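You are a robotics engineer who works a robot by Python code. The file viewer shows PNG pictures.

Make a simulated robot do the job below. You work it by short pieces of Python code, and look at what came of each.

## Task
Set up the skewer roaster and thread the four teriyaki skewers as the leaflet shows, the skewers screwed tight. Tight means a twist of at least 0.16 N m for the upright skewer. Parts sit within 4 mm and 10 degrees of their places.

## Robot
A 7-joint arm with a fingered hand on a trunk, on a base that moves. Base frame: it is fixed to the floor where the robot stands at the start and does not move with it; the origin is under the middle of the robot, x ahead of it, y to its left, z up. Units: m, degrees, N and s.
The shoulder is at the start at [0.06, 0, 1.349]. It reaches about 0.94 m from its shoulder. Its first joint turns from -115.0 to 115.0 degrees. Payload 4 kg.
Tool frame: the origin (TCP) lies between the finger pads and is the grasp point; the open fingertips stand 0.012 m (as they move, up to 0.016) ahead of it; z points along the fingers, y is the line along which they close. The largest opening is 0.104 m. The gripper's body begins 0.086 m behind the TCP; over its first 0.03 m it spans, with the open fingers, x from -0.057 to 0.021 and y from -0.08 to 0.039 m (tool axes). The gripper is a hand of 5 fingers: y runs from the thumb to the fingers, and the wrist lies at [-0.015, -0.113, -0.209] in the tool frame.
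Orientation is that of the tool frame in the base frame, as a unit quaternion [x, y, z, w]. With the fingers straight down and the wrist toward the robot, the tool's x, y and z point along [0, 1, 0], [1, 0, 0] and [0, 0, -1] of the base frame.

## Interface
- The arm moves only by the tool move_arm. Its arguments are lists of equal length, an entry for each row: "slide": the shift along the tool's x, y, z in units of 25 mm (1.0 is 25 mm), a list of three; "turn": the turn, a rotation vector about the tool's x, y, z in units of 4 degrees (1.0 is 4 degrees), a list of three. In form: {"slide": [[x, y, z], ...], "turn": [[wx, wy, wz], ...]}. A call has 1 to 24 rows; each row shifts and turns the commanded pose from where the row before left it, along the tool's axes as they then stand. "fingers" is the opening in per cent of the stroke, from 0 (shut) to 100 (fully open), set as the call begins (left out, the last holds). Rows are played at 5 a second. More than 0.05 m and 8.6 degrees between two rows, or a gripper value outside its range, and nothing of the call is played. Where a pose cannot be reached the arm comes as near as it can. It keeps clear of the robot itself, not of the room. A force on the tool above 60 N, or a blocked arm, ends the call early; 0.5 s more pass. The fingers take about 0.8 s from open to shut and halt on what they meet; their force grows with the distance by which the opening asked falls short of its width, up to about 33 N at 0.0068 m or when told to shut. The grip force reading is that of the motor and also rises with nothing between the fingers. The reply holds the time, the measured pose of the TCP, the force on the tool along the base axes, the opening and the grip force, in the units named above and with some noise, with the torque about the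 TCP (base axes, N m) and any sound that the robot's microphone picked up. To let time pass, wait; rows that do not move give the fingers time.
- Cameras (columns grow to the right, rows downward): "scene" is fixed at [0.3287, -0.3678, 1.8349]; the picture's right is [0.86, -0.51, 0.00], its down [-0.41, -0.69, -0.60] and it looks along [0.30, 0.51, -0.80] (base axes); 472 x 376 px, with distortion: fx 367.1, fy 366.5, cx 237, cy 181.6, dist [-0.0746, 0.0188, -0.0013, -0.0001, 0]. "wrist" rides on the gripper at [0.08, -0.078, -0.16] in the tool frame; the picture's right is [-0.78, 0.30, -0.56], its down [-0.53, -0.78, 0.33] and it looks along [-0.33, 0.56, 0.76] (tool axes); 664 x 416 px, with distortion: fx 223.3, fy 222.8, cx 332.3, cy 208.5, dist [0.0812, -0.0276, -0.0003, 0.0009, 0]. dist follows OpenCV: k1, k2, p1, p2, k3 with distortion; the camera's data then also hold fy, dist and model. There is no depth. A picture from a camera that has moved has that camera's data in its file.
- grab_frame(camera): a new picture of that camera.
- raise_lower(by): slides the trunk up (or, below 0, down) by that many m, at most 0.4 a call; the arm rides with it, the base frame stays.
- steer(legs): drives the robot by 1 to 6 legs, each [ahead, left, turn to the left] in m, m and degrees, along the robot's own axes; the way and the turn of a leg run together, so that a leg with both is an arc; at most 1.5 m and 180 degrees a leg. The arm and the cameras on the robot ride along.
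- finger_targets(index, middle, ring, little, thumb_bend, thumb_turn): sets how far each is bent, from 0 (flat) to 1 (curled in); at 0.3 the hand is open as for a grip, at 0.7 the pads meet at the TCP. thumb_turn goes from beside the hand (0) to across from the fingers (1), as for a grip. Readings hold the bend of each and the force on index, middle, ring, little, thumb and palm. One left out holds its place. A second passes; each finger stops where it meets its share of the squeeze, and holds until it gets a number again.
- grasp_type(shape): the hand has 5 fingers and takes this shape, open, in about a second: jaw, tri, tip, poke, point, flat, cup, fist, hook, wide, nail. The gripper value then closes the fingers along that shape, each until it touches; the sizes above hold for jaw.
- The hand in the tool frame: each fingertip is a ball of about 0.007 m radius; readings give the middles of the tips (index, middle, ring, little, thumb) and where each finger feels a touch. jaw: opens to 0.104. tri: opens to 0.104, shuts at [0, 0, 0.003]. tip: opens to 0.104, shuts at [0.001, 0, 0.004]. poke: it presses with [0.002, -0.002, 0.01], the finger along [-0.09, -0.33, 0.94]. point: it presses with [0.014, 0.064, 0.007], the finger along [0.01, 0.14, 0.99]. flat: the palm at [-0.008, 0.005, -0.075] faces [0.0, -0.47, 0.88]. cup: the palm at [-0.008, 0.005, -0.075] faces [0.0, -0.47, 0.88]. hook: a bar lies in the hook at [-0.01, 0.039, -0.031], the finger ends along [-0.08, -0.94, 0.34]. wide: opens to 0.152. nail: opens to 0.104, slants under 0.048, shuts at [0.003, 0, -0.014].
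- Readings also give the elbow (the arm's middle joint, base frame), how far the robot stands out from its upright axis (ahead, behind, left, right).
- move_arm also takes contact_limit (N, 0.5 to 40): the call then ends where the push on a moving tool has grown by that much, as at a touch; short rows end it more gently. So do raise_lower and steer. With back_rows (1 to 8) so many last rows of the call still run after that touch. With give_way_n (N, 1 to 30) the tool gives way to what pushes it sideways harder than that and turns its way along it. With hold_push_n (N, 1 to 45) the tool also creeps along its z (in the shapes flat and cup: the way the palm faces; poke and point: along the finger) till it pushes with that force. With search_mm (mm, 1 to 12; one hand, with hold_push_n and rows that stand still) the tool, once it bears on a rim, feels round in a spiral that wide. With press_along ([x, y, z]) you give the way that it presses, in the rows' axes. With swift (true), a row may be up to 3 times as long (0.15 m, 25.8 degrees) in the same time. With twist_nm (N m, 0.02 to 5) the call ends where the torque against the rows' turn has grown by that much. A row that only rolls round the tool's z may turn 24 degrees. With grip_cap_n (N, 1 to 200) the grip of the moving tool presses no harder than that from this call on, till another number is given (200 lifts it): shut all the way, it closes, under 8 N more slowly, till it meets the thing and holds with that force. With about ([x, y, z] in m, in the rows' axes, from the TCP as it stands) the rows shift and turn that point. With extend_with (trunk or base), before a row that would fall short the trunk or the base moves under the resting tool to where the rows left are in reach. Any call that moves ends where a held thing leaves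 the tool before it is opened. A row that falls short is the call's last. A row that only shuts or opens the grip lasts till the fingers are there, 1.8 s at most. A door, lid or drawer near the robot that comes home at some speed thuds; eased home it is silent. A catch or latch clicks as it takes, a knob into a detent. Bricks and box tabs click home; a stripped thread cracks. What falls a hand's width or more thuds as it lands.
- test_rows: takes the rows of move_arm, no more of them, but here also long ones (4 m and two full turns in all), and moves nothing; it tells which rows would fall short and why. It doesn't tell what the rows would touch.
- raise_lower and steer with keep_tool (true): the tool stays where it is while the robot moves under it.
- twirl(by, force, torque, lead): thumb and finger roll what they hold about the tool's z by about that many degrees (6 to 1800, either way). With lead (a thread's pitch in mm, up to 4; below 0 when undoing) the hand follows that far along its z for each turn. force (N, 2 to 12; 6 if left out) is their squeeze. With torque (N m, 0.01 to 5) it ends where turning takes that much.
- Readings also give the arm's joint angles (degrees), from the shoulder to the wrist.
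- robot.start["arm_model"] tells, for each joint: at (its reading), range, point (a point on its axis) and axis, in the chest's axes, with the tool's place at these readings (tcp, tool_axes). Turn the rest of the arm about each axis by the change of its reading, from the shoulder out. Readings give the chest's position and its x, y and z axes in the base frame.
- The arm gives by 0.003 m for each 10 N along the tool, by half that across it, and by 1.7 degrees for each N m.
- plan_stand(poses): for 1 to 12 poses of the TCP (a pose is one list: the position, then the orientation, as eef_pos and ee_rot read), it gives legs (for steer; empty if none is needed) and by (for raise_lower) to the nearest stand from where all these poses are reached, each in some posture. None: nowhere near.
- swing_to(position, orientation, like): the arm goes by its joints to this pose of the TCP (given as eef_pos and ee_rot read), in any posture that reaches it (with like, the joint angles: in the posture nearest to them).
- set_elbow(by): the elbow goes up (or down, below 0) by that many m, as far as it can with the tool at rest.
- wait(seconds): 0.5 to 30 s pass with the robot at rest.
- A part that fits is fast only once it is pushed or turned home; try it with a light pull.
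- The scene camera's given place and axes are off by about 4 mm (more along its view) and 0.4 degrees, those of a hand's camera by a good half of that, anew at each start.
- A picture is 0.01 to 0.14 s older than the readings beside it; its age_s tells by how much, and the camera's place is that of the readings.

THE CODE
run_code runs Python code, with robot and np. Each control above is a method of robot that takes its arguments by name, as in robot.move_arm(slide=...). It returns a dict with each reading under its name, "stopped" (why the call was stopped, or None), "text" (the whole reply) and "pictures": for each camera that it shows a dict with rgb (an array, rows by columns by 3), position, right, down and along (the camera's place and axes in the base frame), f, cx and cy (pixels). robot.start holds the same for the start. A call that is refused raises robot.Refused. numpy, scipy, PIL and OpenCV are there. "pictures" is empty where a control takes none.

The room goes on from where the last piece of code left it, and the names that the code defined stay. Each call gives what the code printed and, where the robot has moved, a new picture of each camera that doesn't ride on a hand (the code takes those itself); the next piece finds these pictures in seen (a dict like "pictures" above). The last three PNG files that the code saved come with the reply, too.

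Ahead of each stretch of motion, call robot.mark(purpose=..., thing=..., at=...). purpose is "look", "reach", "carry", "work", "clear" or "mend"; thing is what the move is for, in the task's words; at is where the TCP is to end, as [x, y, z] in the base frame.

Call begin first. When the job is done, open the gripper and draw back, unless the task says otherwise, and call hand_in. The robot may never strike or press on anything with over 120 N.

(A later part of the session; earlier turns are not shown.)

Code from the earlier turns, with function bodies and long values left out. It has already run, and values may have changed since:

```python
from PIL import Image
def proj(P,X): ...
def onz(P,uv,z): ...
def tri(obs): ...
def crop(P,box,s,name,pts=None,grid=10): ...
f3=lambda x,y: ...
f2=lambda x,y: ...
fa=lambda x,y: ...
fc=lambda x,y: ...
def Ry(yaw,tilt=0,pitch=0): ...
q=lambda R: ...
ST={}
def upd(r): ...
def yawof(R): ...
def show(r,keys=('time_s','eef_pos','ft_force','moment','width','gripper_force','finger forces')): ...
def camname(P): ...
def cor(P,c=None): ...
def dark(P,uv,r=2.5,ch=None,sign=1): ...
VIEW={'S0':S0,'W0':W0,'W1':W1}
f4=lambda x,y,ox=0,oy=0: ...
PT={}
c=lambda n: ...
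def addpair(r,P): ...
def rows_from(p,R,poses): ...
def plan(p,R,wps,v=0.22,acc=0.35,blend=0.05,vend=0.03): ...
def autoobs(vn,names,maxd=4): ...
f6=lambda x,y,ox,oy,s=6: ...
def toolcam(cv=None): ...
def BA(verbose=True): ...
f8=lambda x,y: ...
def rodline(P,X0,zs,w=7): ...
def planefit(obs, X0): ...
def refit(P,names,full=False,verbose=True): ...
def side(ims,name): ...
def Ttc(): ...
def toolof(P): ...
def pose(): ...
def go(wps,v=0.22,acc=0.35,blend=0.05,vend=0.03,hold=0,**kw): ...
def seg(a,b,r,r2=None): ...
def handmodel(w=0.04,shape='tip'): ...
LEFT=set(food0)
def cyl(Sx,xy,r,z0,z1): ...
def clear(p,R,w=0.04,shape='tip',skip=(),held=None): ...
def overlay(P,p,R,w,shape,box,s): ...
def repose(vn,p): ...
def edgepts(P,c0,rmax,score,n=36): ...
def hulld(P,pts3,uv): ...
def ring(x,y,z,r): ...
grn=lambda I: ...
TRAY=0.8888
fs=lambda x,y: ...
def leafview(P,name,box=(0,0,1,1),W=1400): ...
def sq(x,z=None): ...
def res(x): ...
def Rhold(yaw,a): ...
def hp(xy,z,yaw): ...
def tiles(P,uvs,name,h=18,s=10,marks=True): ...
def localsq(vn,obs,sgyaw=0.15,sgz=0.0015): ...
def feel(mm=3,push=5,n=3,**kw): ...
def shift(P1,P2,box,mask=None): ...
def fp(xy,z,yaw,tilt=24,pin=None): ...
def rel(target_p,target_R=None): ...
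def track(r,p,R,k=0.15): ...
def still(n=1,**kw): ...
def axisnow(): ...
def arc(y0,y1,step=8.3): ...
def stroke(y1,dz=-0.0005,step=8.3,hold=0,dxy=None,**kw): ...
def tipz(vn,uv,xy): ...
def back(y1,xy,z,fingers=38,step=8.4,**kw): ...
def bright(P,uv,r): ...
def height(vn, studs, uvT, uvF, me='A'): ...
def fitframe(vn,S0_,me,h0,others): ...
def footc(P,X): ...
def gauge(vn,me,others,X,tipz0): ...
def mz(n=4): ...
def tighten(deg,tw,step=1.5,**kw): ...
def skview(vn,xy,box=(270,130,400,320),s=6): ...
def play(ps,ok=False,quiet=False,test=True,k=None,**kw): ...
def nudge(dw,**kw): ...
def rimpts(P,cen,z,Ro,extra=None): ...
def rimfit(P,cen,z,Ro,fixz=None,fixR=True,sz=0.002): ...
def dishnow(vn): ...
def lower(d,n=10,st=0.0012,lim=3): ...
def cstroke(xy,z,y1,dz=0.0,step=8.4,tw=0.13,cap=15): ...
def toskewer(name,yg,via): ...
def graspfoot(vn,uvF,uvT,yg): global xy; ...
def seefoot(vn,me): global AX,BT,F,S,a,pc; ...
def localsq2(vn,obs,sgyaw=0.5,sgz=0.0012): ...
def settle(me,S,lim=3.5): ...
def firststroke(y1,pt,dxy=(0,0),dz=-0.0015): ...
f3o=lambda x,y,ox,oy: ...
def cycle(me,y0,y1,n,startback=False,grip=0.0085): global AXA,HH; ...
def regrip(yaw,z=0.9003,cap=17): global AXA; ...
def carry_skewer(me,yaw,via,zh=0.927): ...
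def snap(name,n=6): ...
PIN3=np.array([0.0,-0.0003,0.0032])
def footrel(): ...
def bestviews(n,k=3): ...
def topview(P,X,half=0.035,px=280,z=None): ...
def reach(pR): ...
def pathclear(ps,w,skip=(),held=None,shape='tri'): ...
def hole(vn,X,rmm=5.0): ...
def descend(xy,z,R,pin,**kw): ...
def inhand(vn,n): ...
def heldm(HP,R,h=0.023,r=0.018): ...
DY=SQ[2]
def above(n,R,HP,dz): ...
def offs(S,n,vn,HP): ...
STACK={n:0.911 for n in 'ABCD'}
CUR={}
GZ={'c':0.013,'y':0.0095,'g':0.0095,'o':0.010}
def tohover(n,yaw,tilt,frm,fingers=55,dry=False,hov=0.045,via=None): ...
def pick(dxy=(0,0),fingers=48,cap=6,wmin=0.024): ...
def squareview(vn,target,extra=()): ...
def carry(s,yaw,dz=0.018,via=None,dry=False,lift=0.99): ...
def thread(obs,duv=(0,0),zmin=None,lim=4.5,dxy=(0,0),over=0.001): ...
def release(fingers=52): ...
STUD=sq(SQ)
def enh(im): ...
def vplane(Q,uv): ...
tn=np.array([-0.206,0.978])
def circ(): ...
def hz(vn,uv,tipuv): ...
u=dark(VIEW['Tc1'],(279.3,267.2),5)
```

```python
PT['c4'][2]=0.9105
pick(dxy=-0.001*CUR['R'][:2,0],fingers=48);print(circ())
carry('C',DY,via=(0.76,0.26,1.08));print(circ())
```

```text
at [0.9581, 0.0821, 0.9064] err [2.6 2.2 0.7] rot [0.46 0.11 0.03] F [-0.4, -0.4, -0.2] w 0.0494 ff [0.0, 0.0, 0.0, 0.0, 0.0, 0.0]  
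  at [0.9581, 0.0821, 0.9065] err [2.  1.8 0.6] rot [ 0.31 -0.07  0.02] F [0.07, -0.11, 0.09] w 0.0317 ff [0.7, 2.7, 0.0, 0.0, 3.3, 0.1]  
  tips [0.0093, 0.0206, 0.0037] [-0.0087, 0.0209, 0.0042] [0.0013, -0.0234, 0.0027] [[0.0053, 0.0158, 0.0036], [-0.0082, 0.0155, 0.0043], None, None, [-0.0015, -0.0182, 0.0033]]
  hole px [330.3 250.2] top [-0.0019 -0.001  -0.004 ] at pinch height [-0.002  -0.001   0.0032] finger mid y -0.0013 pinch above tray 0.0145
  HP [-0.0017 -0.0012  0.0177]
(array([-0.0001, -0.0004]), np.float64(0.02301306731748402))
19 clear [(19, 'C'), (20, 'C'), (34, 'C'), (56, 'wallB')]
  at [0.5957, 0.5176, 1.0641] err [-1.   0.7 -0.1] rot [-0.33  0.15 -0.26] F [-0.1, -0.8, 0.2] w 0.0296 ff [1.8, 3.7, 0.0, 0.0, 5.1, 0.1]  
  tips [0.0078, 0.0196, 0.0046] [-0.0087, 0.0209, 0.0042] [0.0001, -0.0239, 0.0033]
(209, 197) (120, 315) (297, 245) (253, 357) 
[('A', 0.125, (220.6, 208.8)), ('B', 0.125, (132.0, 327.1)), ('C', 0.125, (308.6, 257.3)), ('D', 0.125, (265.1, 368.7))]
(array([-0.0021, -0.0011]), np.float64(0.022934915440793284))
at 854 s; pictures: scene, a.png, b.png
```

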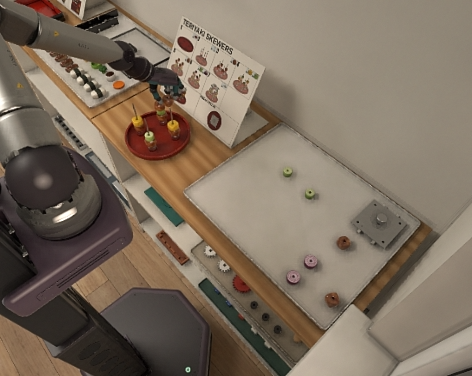

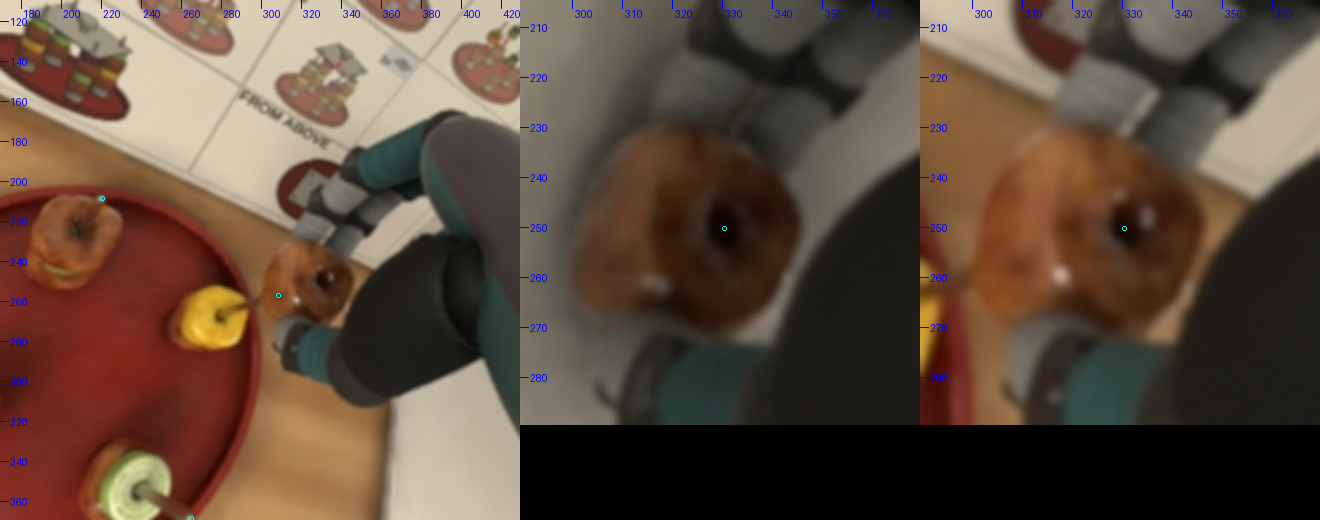

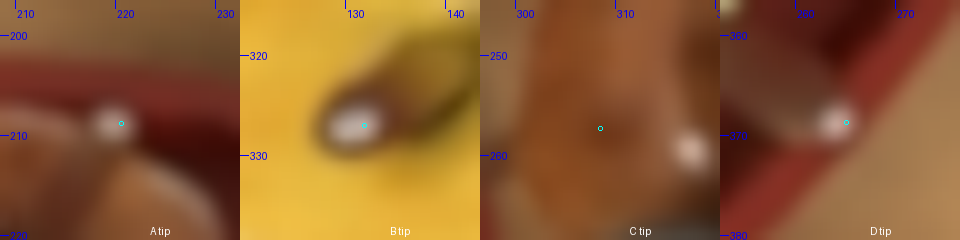

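```python
CUR['HP']=np.array([-0.0019,-0.0009,0.0177])
r=thread([('A',0.125,(219.9,208.9)),('B',0.125,(130.8,327.2)),('D',0.125,(264.3,368.7))],zmin=0.081,lim=3.5,over=0.004)
```

```text
[0.5469 0.5563 4.9823 0.9032] [-0.2 -0.2  0.2 -0.1  0.   0.2  0.  -0.2]
  tip minus hole [  0.5  -0.  -18.3]
  at [0.5978, 0.5163, 0.9766] err [ 1.4 -1.   5.2] rot [-0.1   0.04 -0.08] F [-0.4, 1.0, -0.4] w 0.0293 ff [1.7, 3.8, 0.0, 0.0, 5.2, 0.0] stopped in row 18: the force on the tool changed by as much as was asked; the commanded pose now lies on the row's line, as far along as the tool got 
  short by 5.2 mm depth 69.3 [0.0078, 0.0196, 0.0046] [-0.0087, 0.0209, 0.0042] [0.0001, -0.0239, 0.0033] [0.01, -0.01, -0.02]
at 858 s; pictures: scene, a.png
```

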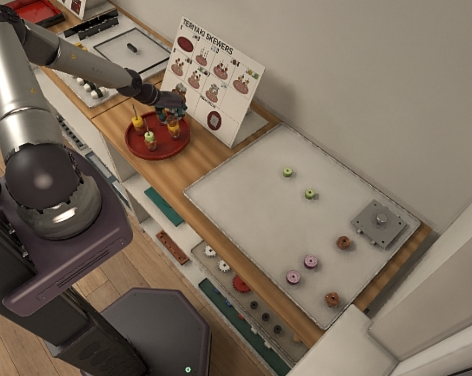

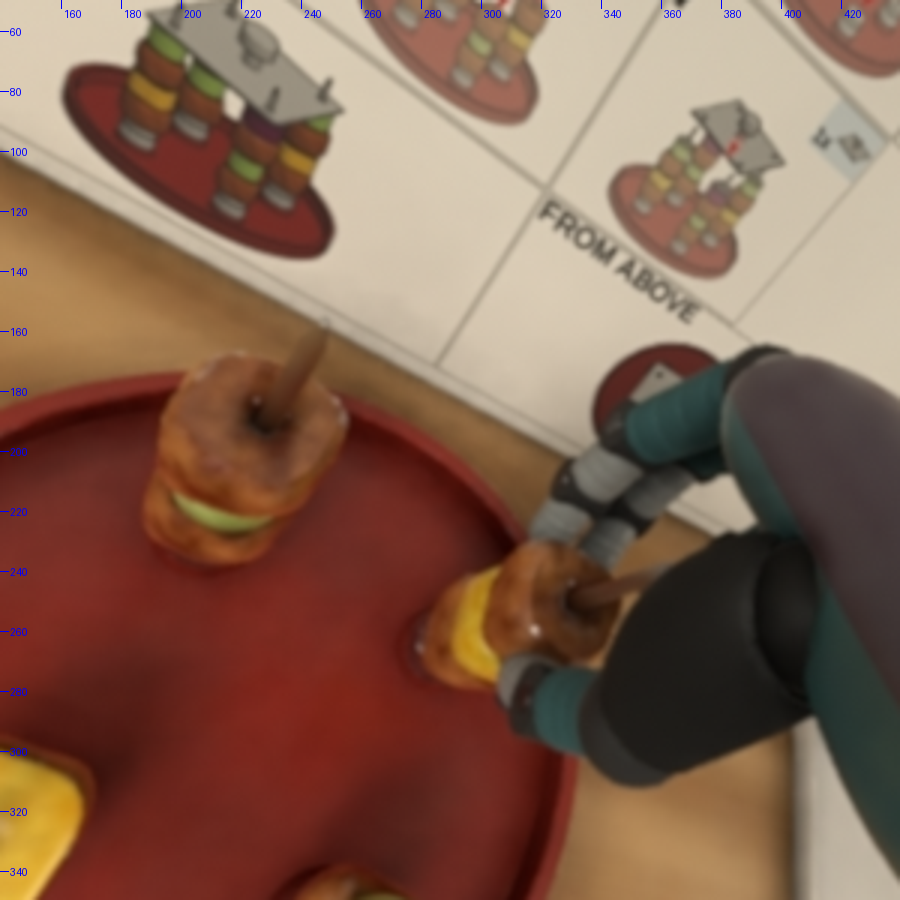

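```python
release(52)
tohover('c7',-12,0,'C',fingers=54)
```

```text
released; w 0.0539 None [] {'A': 0.984, 'B': 0.958, 'C': 0.984, 'D': 0.958}
23 clear [(28, 'c7'), (32, 'D'), (36, 'c7')] at grip [(21, 'plate'), (51, 'o1')]
  at [0.8359, -0.1123, 0.9488] err [ 3.4 -0.3 -1.2] rot [0.34 0.13 0.39] F [-0.2, 0.1, -0.1] w 0.0563 ff [0.1, 0.0, 0.0, 0.1, 0.0, 0.0]  
(275, 230) (array([304.6157, 258.6971]), array([ 0.8334, -0.1115,  0.911 ])) [ 0.8322 -0.1119  0.911 ]
at 866 s; pictures: scene, c.png, a.png
```

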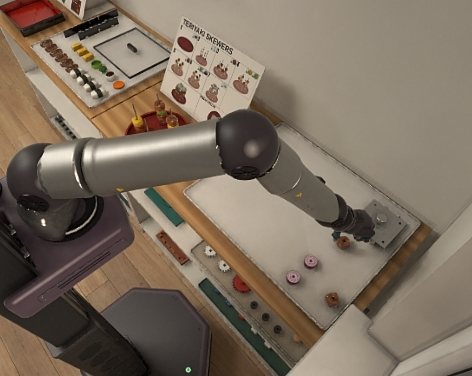

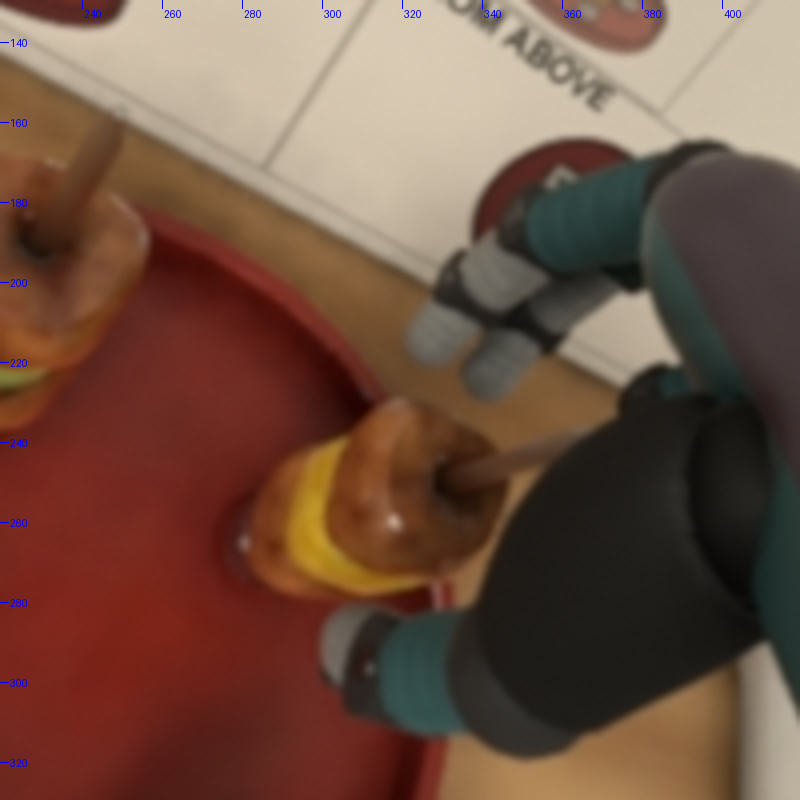

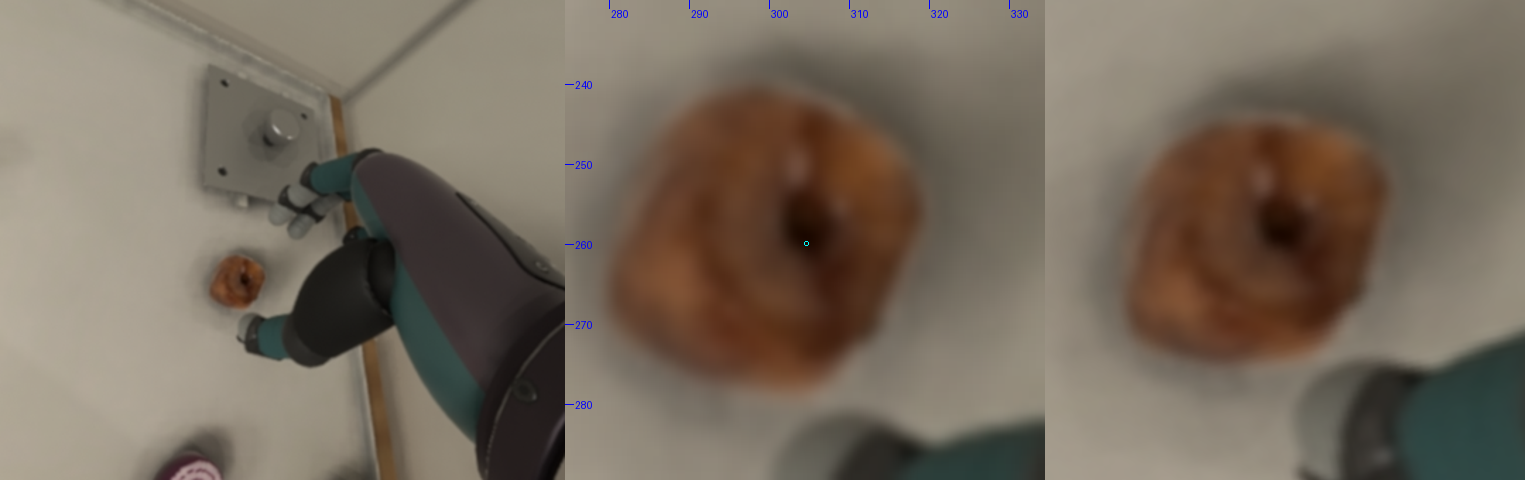

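```python
pick(dxy=-0.001*CUR['R'][:2,0],fingers=47);print(circ())
carry('D',DY);print(circ())
```

```text
at [0.8342, -0.112, 0.9053] err [0.5 0.8 0.1] rot [ 0.13 -0.34 -0.09] F [0.6, -0.5, 0.5] w 0.0485 ff [0.0, 0.0, 0.1, 0.0, 0.0, 0.0]  
  at [0.8342, -0.1121, 0.9053] err [0.4 0.5 0.1] rot [ 0.1  -0.27 -0.07] F [-0.03, 0.23, 0.16] w 0.0328 ff [1.4, 2.2, 0.0, 0.0, 3.5, 0.0]  
  tips [0.009, 0.021, 0.004] [-0.0085, 0.0223, 0.0038] [-0.0002, -0.0238, 0.0025] [[0.0063, 0.016, 0.0029], [-0.0074, 0.0172, 0.0041], None, None, [-0.0014, -0.0175, 0.0028]]
  hole px [331.7 250.5] top [-0.0023 -0.0014 -0.0057] at pinch height [-0.0023 -0.0014  0.0032] finger mid y -0.0011 pinch above tray 0.0133
  HP [-0.0021 -0.0012  0.0165]
(array([-0.0014, -0.0002]), np.float64(0.023614983384447515))
22 clear [(18, 'D'), (20, 'D'), (33, 'plate'), (34, 'D')]
  at [0.5103, 0.5134, 1.0623] err [ 2.9  3.9 -0.7] rot [-0.07 -0.25 -0.1 ] F [0.0, -0.6, 0.3] w 0.0295 ff [1.5, 3.4, 0.0, 0.0, 4.9, 0.0]  
  tips [0.0077, 0.0193, 0.0038] [-0.0097, 0.0215, 0.0044] [-0.0009, -0.0232, 0.0029]
(259, 134) (210, 202) (325, 182) (299, 251) 
[('A', 0.125, (270.8, 146.1)), ('B', 0.125, (222.0, 214.2)), ('C', 0.125, (336.7, 193.9)), ('D', 0.125, (310.6, 262.7))]
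(array([-0.0036, -0.0005]), np.float64(0.022841313755573363))
at 874 s; pictures: scene, a.png, b.png
```

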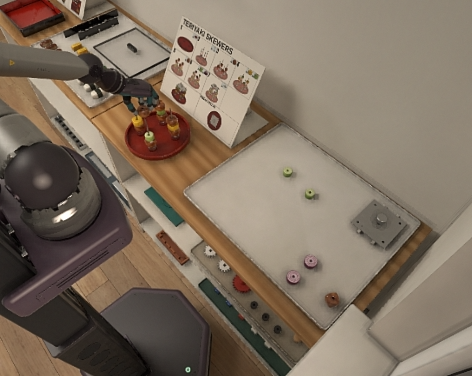

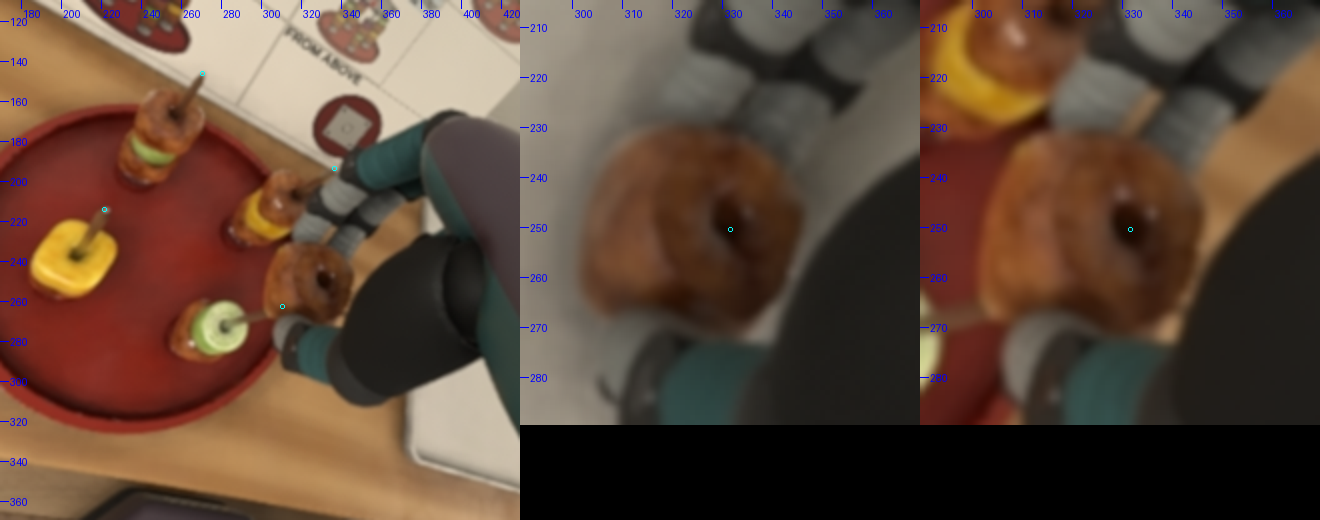

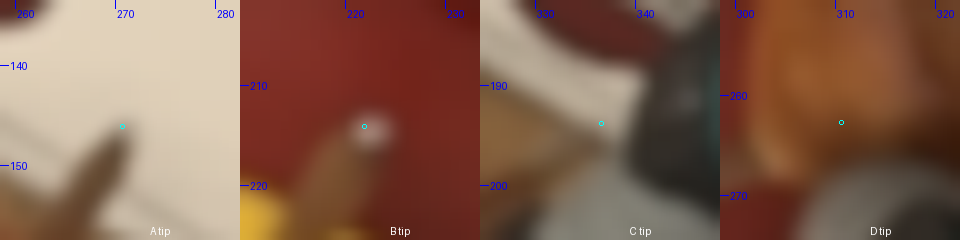

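```python
CUR['HP']=np.array([-0.0023,-0.0006,0.0165])
r=thread([('A',0.125,(270.9,146.5)),('B',0.125,(222.5,214.6))],zmin=0.081,lim=3.5,over=0.004)
```

```text
[0.5471 0.5554 5.0482 0.9033] [ 0.2  0.  -0.2 -0.   0.3 -0.2]
  tip minus hole [ -3.5  -4.2 -17.5]
  at [0.5067, 0.5084, 0.9751] err [0.8 0.4 4.6] rot [-0.02 -0.07 -0.03] F [1.4, 1.4, -0.7] w 0.0305 ff [3.0, 4.6, 0.1, 0.0, 4.8, 0.0] stopped in row 18: the force on the tool changed by as much as was asked; the commanded pose now lies on the row's line, as far along as the tool got 
  short by 4.6 mm depth 69.9 [0.0077, 0.0193, 0.0038] [-0.0083, 0.0208, 0.003] [-0.0009, -0.0232, 0.0029] [0.01, -0.04, 0.0]
at 879 s; pictures: scene, a.png
```

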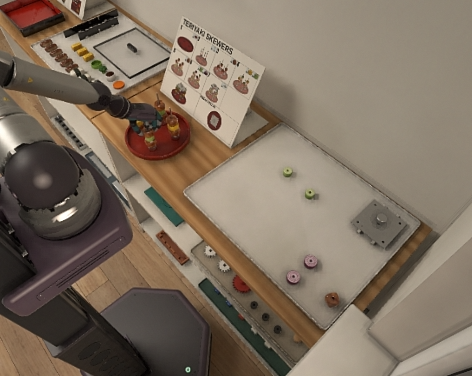

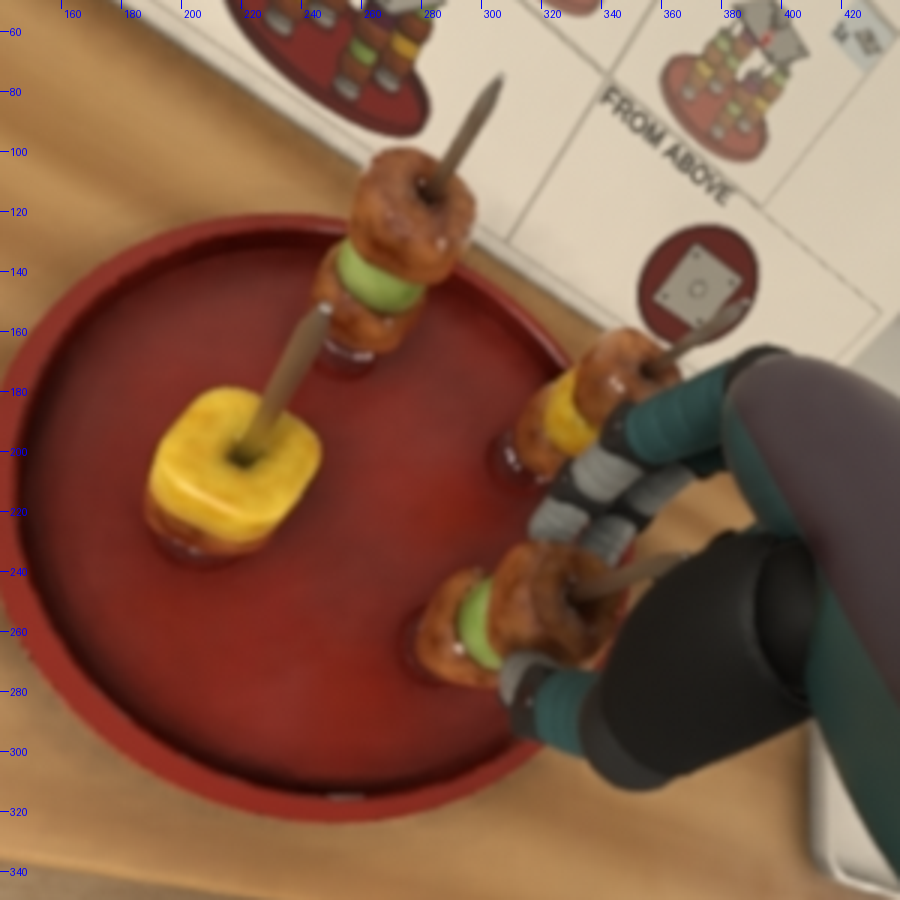

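```python
release(52)
def tohover2(n,yaw,tilt,frm,w,fingers=54,dry=False,pitch=0,hov=0.04,mn=8):
    p,R=pose();Rh=Ry(yaw,tilt,pitch);ph=np.r_[PT[n][:2],TRAY+GZ[n[0]]+hov]-Rh@PIN3
    w=[(np.r_[p[:2],1.085],R,0.03)]+[(np.array(q),Rh if last else None,b) for q,last,b in w]+[(ph,Rh)]
    for v in (0.2,0.22,0.235,0.245):
        ps=plan(p,R,w,v=v,acc=0.35)
        if len(ps)<=24: break
    cl=[clear(q,Q_,fingers*.00104,'tri',skip=(frm,'food'+frm) if q[2]<1.05 and np.linalg.norm(q[:2]-p[:2])<0.003 else ())[0] for q,Q_ in ps]
    print(len(ps),cl);return ps,ph,Rh
ps,ph,Rh=tohover2('c8',-128,22,'D',[((0.715,-0.12,1.03),True,0.07)],fingers=52)
if len(ps)<=24: print(play(ps,test='only')['text'][:600])
```

```text
released; w 0.0536 None [] {'A': 0.984, 'B': 0.958, 'C': 0.984, 'D': 0.984}
25 [(22, 'foodC'), (34, 'C'), (31, 'D'), (51, 'D'), (61, 'D'), (82, 'D'), (110, 'D'), (140, 'D'), (171, 'D'), (201, 'foodD'), (228, 'C'), (242, 'g2'), (238, 'g2'), (235, 'g4'), (208, 'o2'), (180, 'o2'), (155, 'o2'), (135, 'o2'), (121, 'o2'), (112, 'o2'), (100, 'o2'), (67, 'sill'), (37, 'sill'), (20, 'sill'), (15, 'sill')]
at 880 s; pictures: scene, c.png
```

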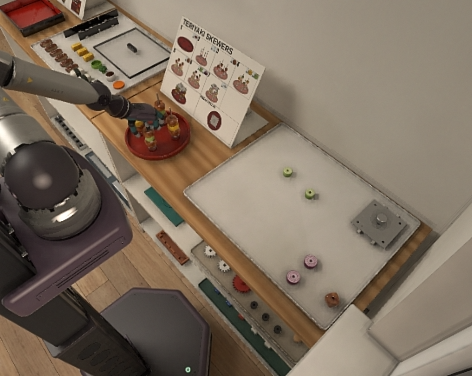

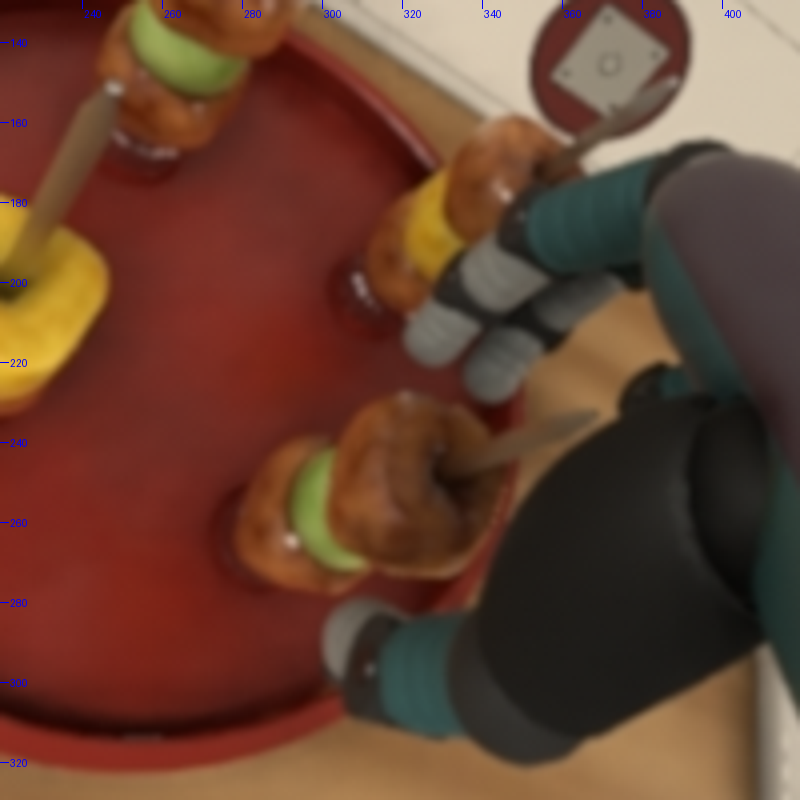

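```python
p,R=pose();Rh=Ry(-128,22);tn3=np.r_[tn,0]
pg=np.r_[PT['c8'][:2],TRAY+0.013]-Rh@PIN3;ph=pg+0.02*tn3+[0,0,0.04]
w=[(np.r_[p[:2],1.075],R,0.03),(np.array([0.705,-0.11,1.02]),None,0.1),(ph,Rh)]
ps=plan(p,R,w,v=0.24,acc=0.35)
print(len(ps),[clear(q,Q_,0.054,'tri',skip=('D','foodD') if q[2]<1.05 and np.linalg.norm(q[:2]-p[:2])<0.003 else ())[0] for q,Q_ in ps])
ps2=plan(ph,Rh,[(pg+[0,0,0.026],Rh,0.01),(pg,Rh)],v=0.06,acc=0.15,vend=0.015)
print([clear(q,Q_,0.05,'tri',skip=('c8',))[0] for q,Q_ in ps2],[clear(q,Q_,0.05,'tri')[0] for q,Q_ in ps2])
print(play(ps,test='only')['text'][:300])
sl,tu=rows_from(p,R,ps[1::2]+[ps[-1],(pg,Rh)]);print(robot.test_rows(slide=sl,turn=tu)['text'][:300])
```

```text
22 [(22, 'foodC'), (34, 'C'), (31, 'D'), (46, 'D'), (66, 'D'), (99, 'D'), (135, 'D'), (170, 'foodD'), (202, 'D'), (227, 'C'), (232, 'g2'), (229, 'g2'), (207, 'o2'), (172, 'o2'), (142, 'o2'), (120, 'o2'), (103, 'o2'), (89, 'o1'), (69, 'c8'), (42, 'c8'), (25, 'c8'), (19, 'c8')]
[(29, 'sill'), (25, 'sill'), (28, 'sill'), (32, 'sill'), (34, 'sill')] [(13, 'c8'), (9, 'c8'), (5, 'c8'), (5, 'c8'), (5, 'c8')]
22 every row is in reach
every row is in reach
fingertips at the last pose, as now bent (base frame): [[0.682, -0.24, 0.944], [0.668, -0.23, 0.938], [0.664, -0.175, 0.987], [0.654, -0.165, 0.988], [0.717, -0.18, 0.942]]
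every row is in reach
fingertips at the last pose, as now bent (base frame): [[0.686, -0.259, 0.904], [0.672, -0.25, 0.898], [0.668, -0.194, 0.947], [0.658, -0.185, 0.949], [0.721, -0.199, 0.902]]
at 880 s; pictures: scene
```

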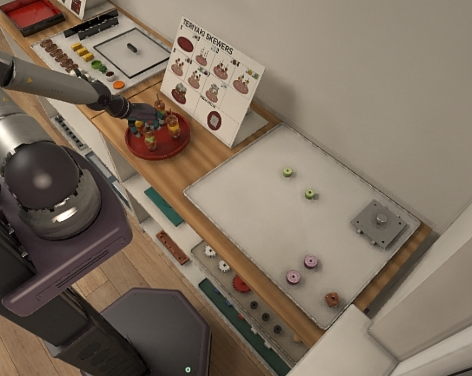

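```python
for uv in [(347,306.5),(333,321.5),(360,291.5)]:
    X=onz(c('S9'),uv,0.897);print('rim s',X[:2]@tn-PT['c8'][:2]@tn)
X=onz(c('S9'),(332.5,297.6),0.911);print(X,PT['c8'])
robot.mark(purpose='reach',thing='chicken piece',at=list(map(float,ph)))
r=play(ps,fingers=50,ok=True);n='c8';CUR.update(n=n,yaw=-128,tilt=22,R=Rh)
P=snap('H'+n,8);u=proj(c('H'+n),PT[n])[0]
side([crop(P,(132,60,532,400),1,None,grid=0).resize((565,480)),tiles(P,[u],None,h=30,s=8)[0],topview(P,PT[n],half=0.07,px=480)],'a.png')
print(hole('H'+n,PT[n]),PT[n])
```

```text
rim s -0.03905808628035512
rim s -0.038746096820376996
rim s -0.037742728571194706
[ 0.7007 -0.225   0.911 ] [ 0.7012 -0.2256  0.9108]
  at [0.6958, -0.2065, 0.943] err [-0.2 -1.  -1.8] rot [ 0.07 -0.07  0.23] F [-0.5, 0.7, 1.3] w 0.0519 ff [0.0, 0.0, 0.0, 0.0, 0.1, 0.0]  
(279, 214) (array([307.298, 244.229]), array([ 0.7025, -0.2258,  0.9108])) [ 0.7012 -0.2256  0.9108]
at 886 s; pictures: scene, a.png
```

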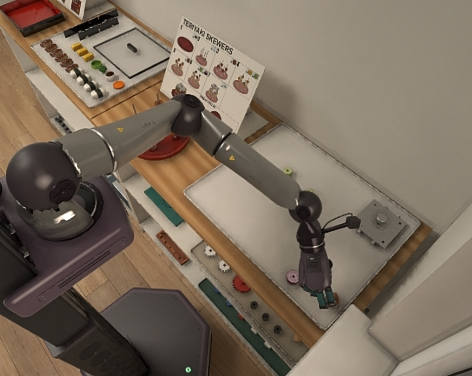

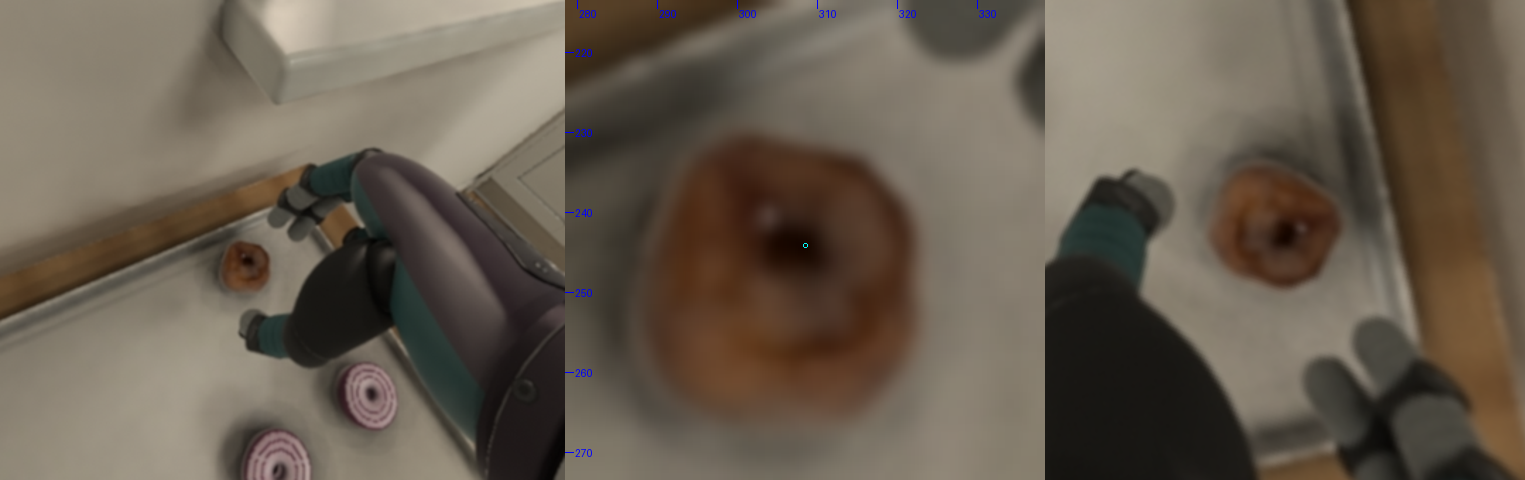

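```python
u,X=hole('Hc8',PT['c8']);xy=0.7*X[:2]+0.3*PT['c8'][:2]
p,R=pose();pg=np.r_[xy,TRAY+0.014]-Rh@(PIN3+[0,0.0005,0])+0.5*(p-ST['p'])
robot.mark(purpose='reach',thing='chicken piece',at=list(map(float,pg)))
r=go([(pg+[0,0,0.027],Rh,0.008),(pg,Rh)],v=0.04,acc=0.15,vend=0.015,fingers=45,contact_limit=4,ok=True)
P=snap('Gx',6);crop(P,(270,180,390,300),6,'a.png');print(inhand('Gx','c8'))
```

```text
at [0.7002, -0.2245, 0.9078] err [-1.1  0.2  1.8] rot [ 0.07 -0.07  0.23] F [0.1, -0.2, 0.3] w 0.0469 ff [0.1, 0.1, 0.1, 0.0, 0.0, 0.0]  
  hole px [324.5 247.2] top [ 0.0031 -0.0004 -0.002 ] at pinch height [ 0.0009 -0.0004  0.0036] finger mid y -0.0011 pinch above tray 0.0160
(array([324.5325, 247.218 ]), array([ 0.0031, -0.0004, -0.002 ]), array([-0.0051, -0.0004,  0.0184]), array([ 0.0009, -0.0004,  0.0036]), np.float64(-0.0010500000000000023))
at 889 s; pictures: scene, a.png
```

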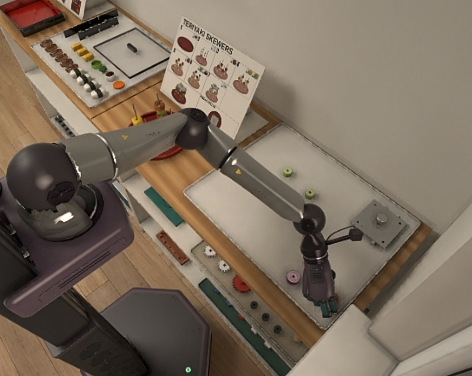

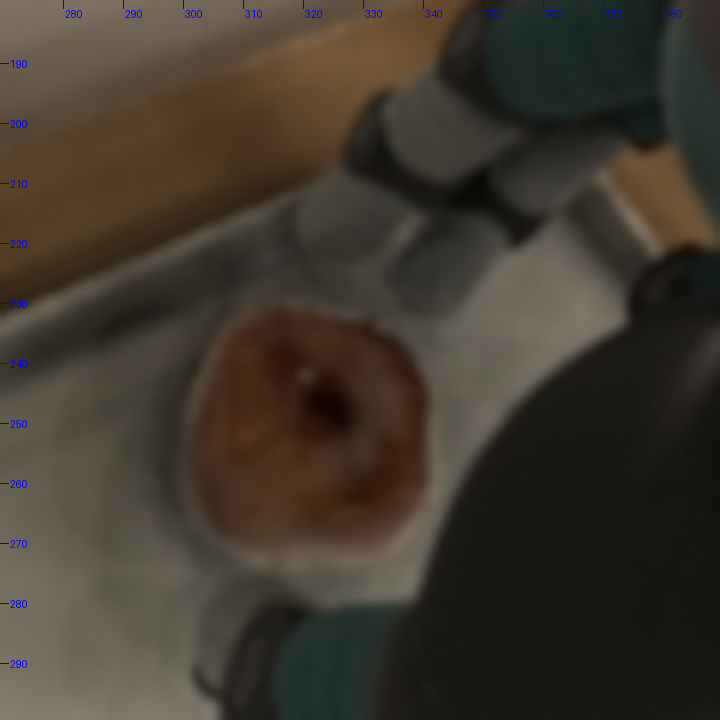

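```python
n='c8'
r=still(1,fingers=0,grip_cap_n=6,k=0);print(r['fingertips'],r.get('touch'))
P=snap('G'+n,8);u,top,bot,mid,ym=inhand('G'+n,n)
CUR.update(top=top,HP=bot+[0.0003,0.75*(ym-mid[1]),0],im=crop(P,(290,205,370,290),5,None,[u]),u=u);print(CUR['HP'],circ())
ff=r['finger forces'];assert r['width']>0.024 and ff[4]>1.5
LEFT.discard(n)
HP=CUR['HP'];Rt=Ry(DY-100,22);p,R=pose();pt=above('B',Rt,HP,0.018)
w=[(p+[0,0,0.025],R,0.015),(p+0.07*tn3+[0,0,0.075],R,0.05),(np.array([0.56,0.25,1.085]),None,0.1),(pt,Rt)]
ps=plan(p,R,w,v=0.24,acc=0.3);hm=heldm(HP,Rt,0.026,0.014)
cl=[clear(q,Q_,0.032,'tri',held=hm)[0] for q,Q_ in ps];print(len(ps),cl);assert min(cl)[0]>=10 and len(ps)<=24
robot.mark(purpose='carry',thing='chicken piece onto front-left skewer',at=list(map(float,pt)))
r=play(ps);print(r['fingertips'],circ());CUR.update(s='B')
P=snap('T'+n,12);Q=c('T'+n)
side([crop(P,(170,110,430,370),2,None,[proj(Q,STUD[k]+[0,0,.125])[0] for k in 'ABCD'],grid=20),CUR['im'],crop(P,(290,205,370,290),5,None,[CUR['u']])],'a.png')
squareview('T'+n,'B')
```

```text
at [0.7005, -0.2244, 0.908] err [-0.6  0.2  1.6] rot [ 0.16 -0.1   0.2 ] F [0.04, 0.01, 0.08] w 0.029 ff [3.1, 0.5, 0.0, 0.0, 3.6, 0.0]  
[[0.009, 0.0204, 0.0047], [-0.0092, 0.0204, 0.0044], [-0.0251, -0.0073, -0.0576], [-0.0361, -0.0078, -0.0637], [0.0002, -0.0255, 0.003]] [[0.0076, 0.0148, 0.0037], [-0.0058, 0.0136, 0.005], None, None, [0.0006, -0.0189, 0.0027]]
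  hole px [322.7 248.5] top [ 0.0041 -0.002  -0.0014] at pinch height [ 0.0019 -0.002   0.004 ] finger mid y -0.0025 pinch above tray 0.0162
[-0.0038 -0.0024  0.019 ] (array([-0.0001, -0.0016]), np.float64(0.02385297595628147))
22 [(30, 'sill'), (30, 'sill'), (51, 'sill'), (60, 'o2'), (70, 'o2'), (90, 'o2'), (121, 'o2'), (157, 'o2'), (198, 'o2'), (241, 'o2'), (257, 'D'), (230, 'D'), (203, 'D'), (178, 'D'), (143, 'D'), (101, 'D'), (62, 'D'), (31, 'D'), (25, 'D'), (31, 'B'), (19, 'B'), (16, 'B')]
  at [0.4921, 0.5909, 1.0691] err [-2.7 -3.6  3.5] rot [-0.04 -0.28 -0.14] F [0.3, 0.1, -0.6] w 0.0286 ff [4.0, 0.9, 0.0, 0.0, 4.8, 0.1]  
[[0.0087, 0.0203, 0.0036], [-0.0086, 0.0189, 0.0044], [-0.026, -0.0043, -0.0652], [-0.0369, -0.006, -0.0699], [0.0002, -0.0255, 0.003]] (array([ 0.0018, -0.0021]), np.float64(0.023445670314900614))
(203, 237) (236, 164) (312, 183) 
[('A', 0.125, (215.3, 249.2)), ('C', 0.125, (247.8, 176.4)), ('D', 0.125, (323.8, 194.7))]
at 895 s; pictures: scene, a.png, b.png
```

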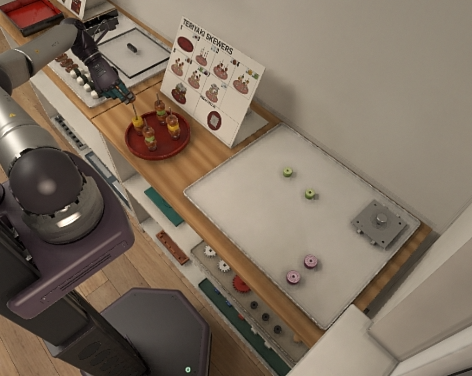

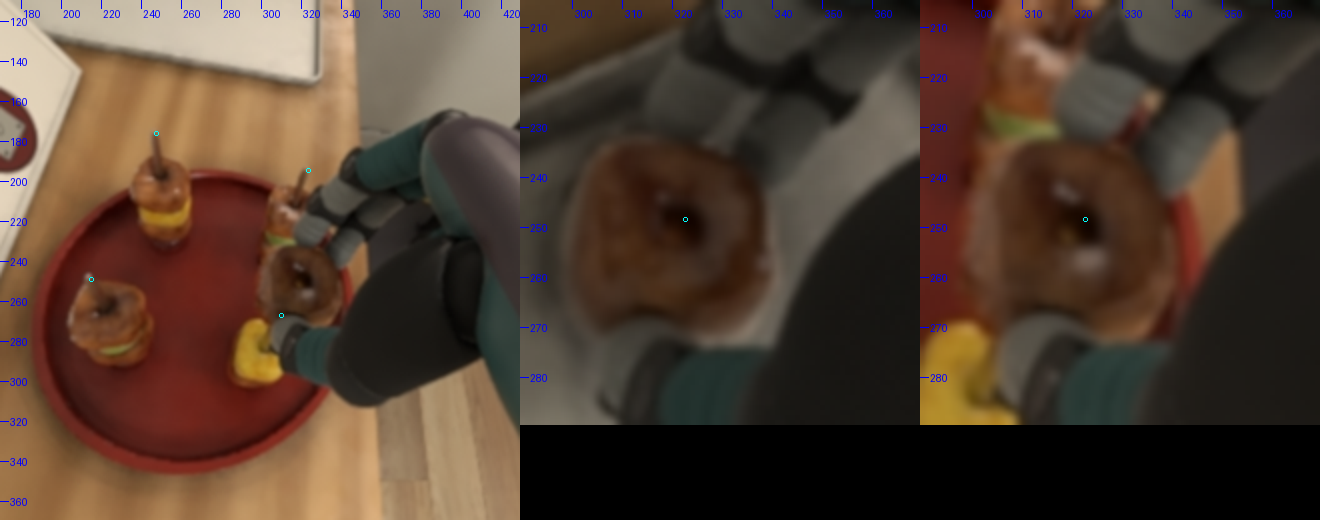

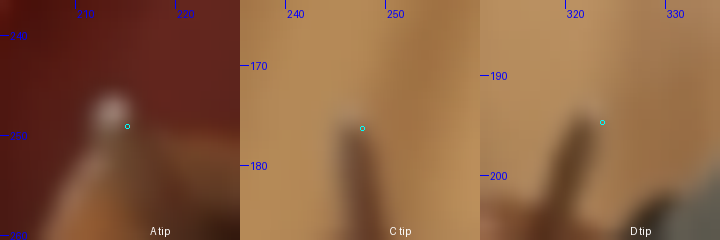

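```python
def enh2(im,g=0.7):
    a=np.asarray(im).astype(float);return Image.fromarray((np.clip(a/np.percentile(a,99),0,1)**g*255).astype(np.uint8))
side([enh2(crop(VIEW[v],(292,222,348,280),10,None,None)) for v in ('Gc8','Tc8','F3')],'a.png')
```

```text
at 895 s; pictures: a.png
```

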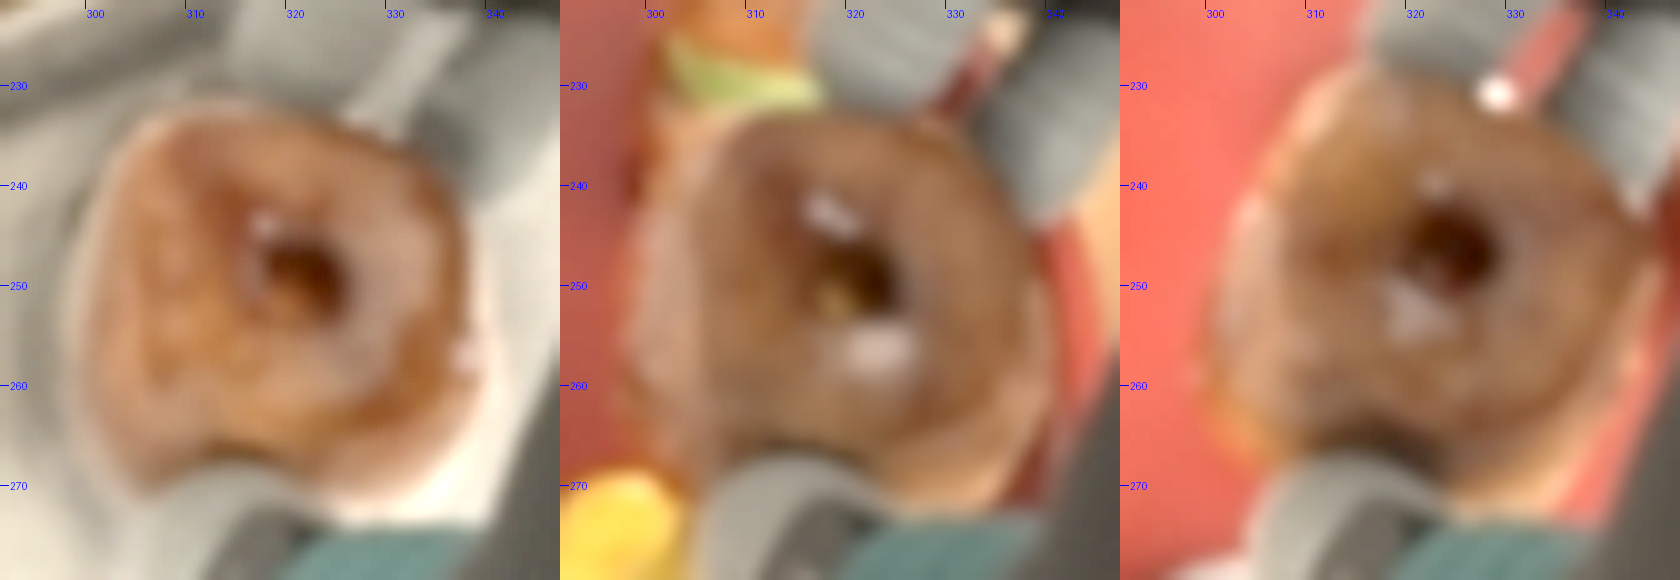

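```python
r=thread([('A',0.125,(213.6,247.6)),('C',0.125,(246.3,175.2)),('D',0.125,(322.0,193.7))],duv=(1.0,0.2),lim=3.5,over=0.004)
```

```text
[0.5494 0.5546 4.9784 0.903 ] [-0.1 -0.1 -0.1  0.2  0.3 -0.2  0.  -0.4]
  tip minus hole [  5.8   2.5 -22.1]
  at [0.4987, 0.5972, 1.0488] err [ 0.8  3.8 76.3] rot [-0.02  0.11  0.11] F [-0.7, -0.8, -0.5] w 0.0267 ff [4.5, 1.6, 0.0, 0.1, 4.9, 0.1] stopped in row 5: the force on the tool changed by as much as was asked; the commanded pose now lies on the row's line, as far along as the tool got 
  short by 76.3 mm depth -1.8 [0.0091, 0.0202, 0.0049] [-0.0091, 0.02, 0.0033] [0.0002, -0.0241, 0.0035] [-0.05, 0.04, 0.02]
at 896 s; pictures: scene, a.png
```

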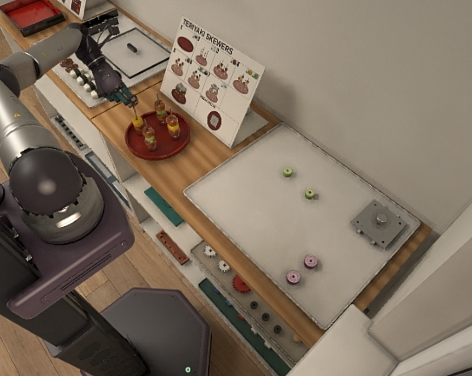

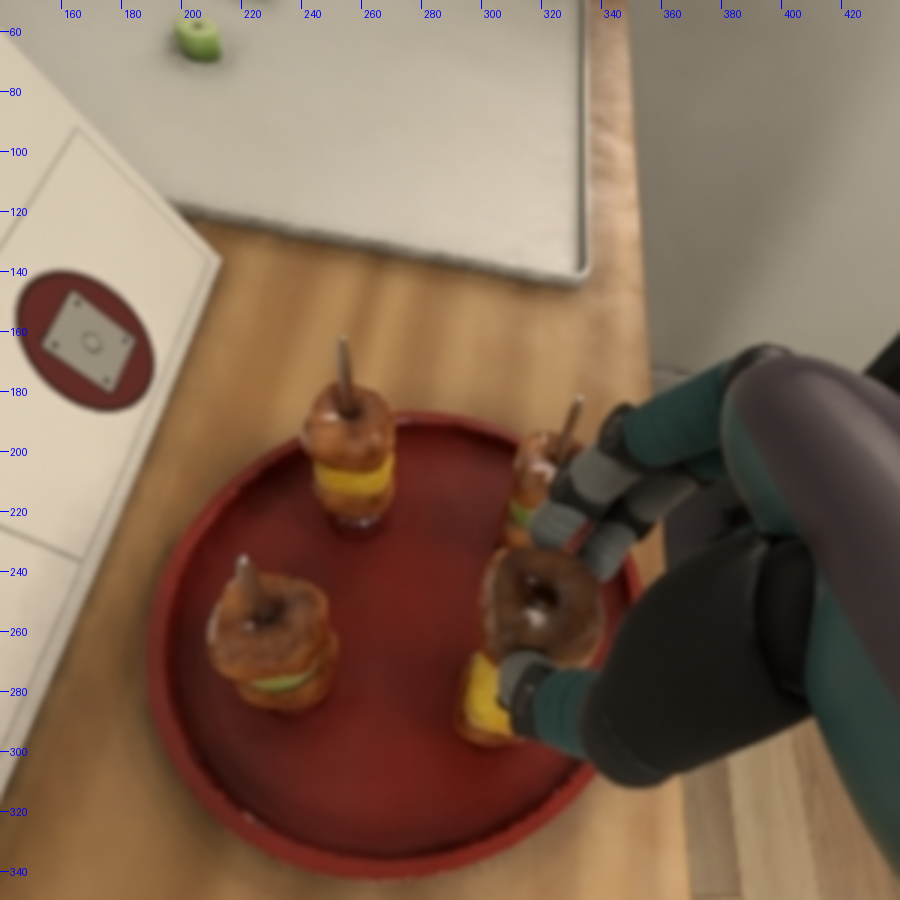

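```python
P=snap('Tc8',12);squareview('Tc8','B')
side([enh2(crop(VIEW[v],(292,222,348,280),10,None,None)) for v in ('Gc8','Tc8')],'a.png');print(circ())
```

```text
(210, 224) (243, 150) (322, 170) 
[('A', 0.125, (222.0, 236.1)), ('C', 0.125, (254.7, 162.2)), ('D', 0.125, (334.1, 182.3))]
(array([ 0.0002, -0.0011]), np.float64(0.023037500627815028))
at 896 s; pictures: b.png, a.png
```

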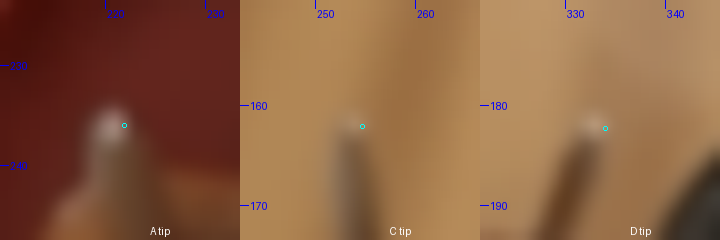

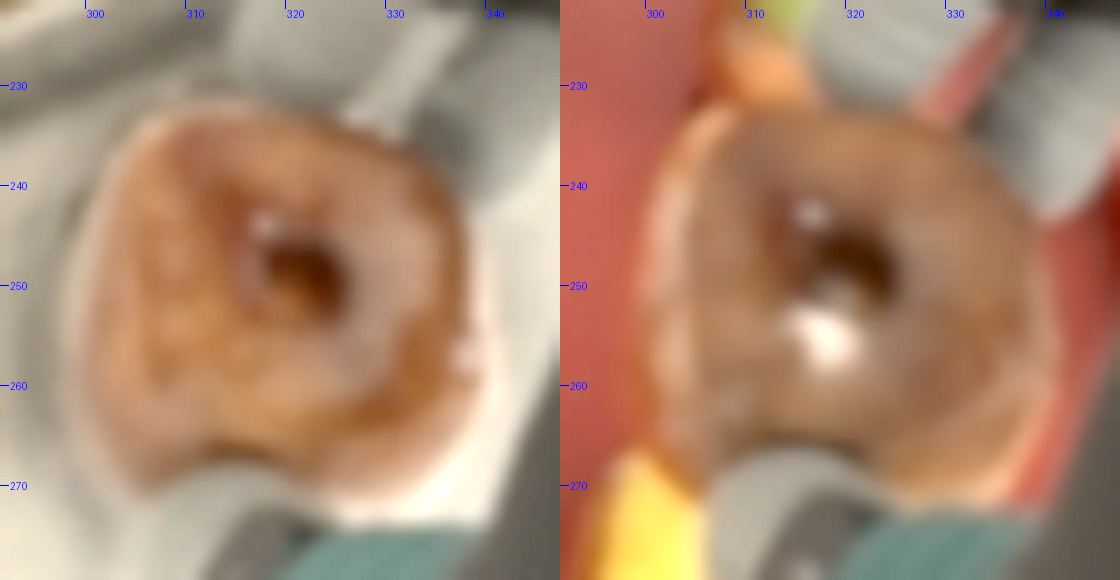

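```python
obs=[('A',0.125,(220.7,236.1)),('C',0.125,(253.7,161.9)),('D',0.125,(332.9,181.9))]
S,x=localsq2('Tc8',obs,sgyaw=0.3,sgz=0.0015);Q=c('Tc8');p0,R0=toolof(VIEW['Tc8'])
print('tip px',proj(Q,S['B']+[0,0,.125]),'hole bottom px',proj(Q,p0+R0@CUR['HP']),'top px',proj(Q,p0+R0@CUR['top']))
d=offs(S,'B','Tc8',CUR['HP']);print(R0.T@d)
```

```text
[0.5482 0.5559 5.0894 0.9035] [ 0.  -0.5 -0.5  0.2  0.5  0.4  0.4 -0. ]
tip px [[321.123  255.8376]] hole bottom px [[317.6659 257.2139]] top px [[322.6577 248.4755]]
  tip minus hole [-2.9 -2.7 -1.3]
[-0.0029  0.0029  0.0002]
at 896 s; pictures: none, as the robot has not moved
```

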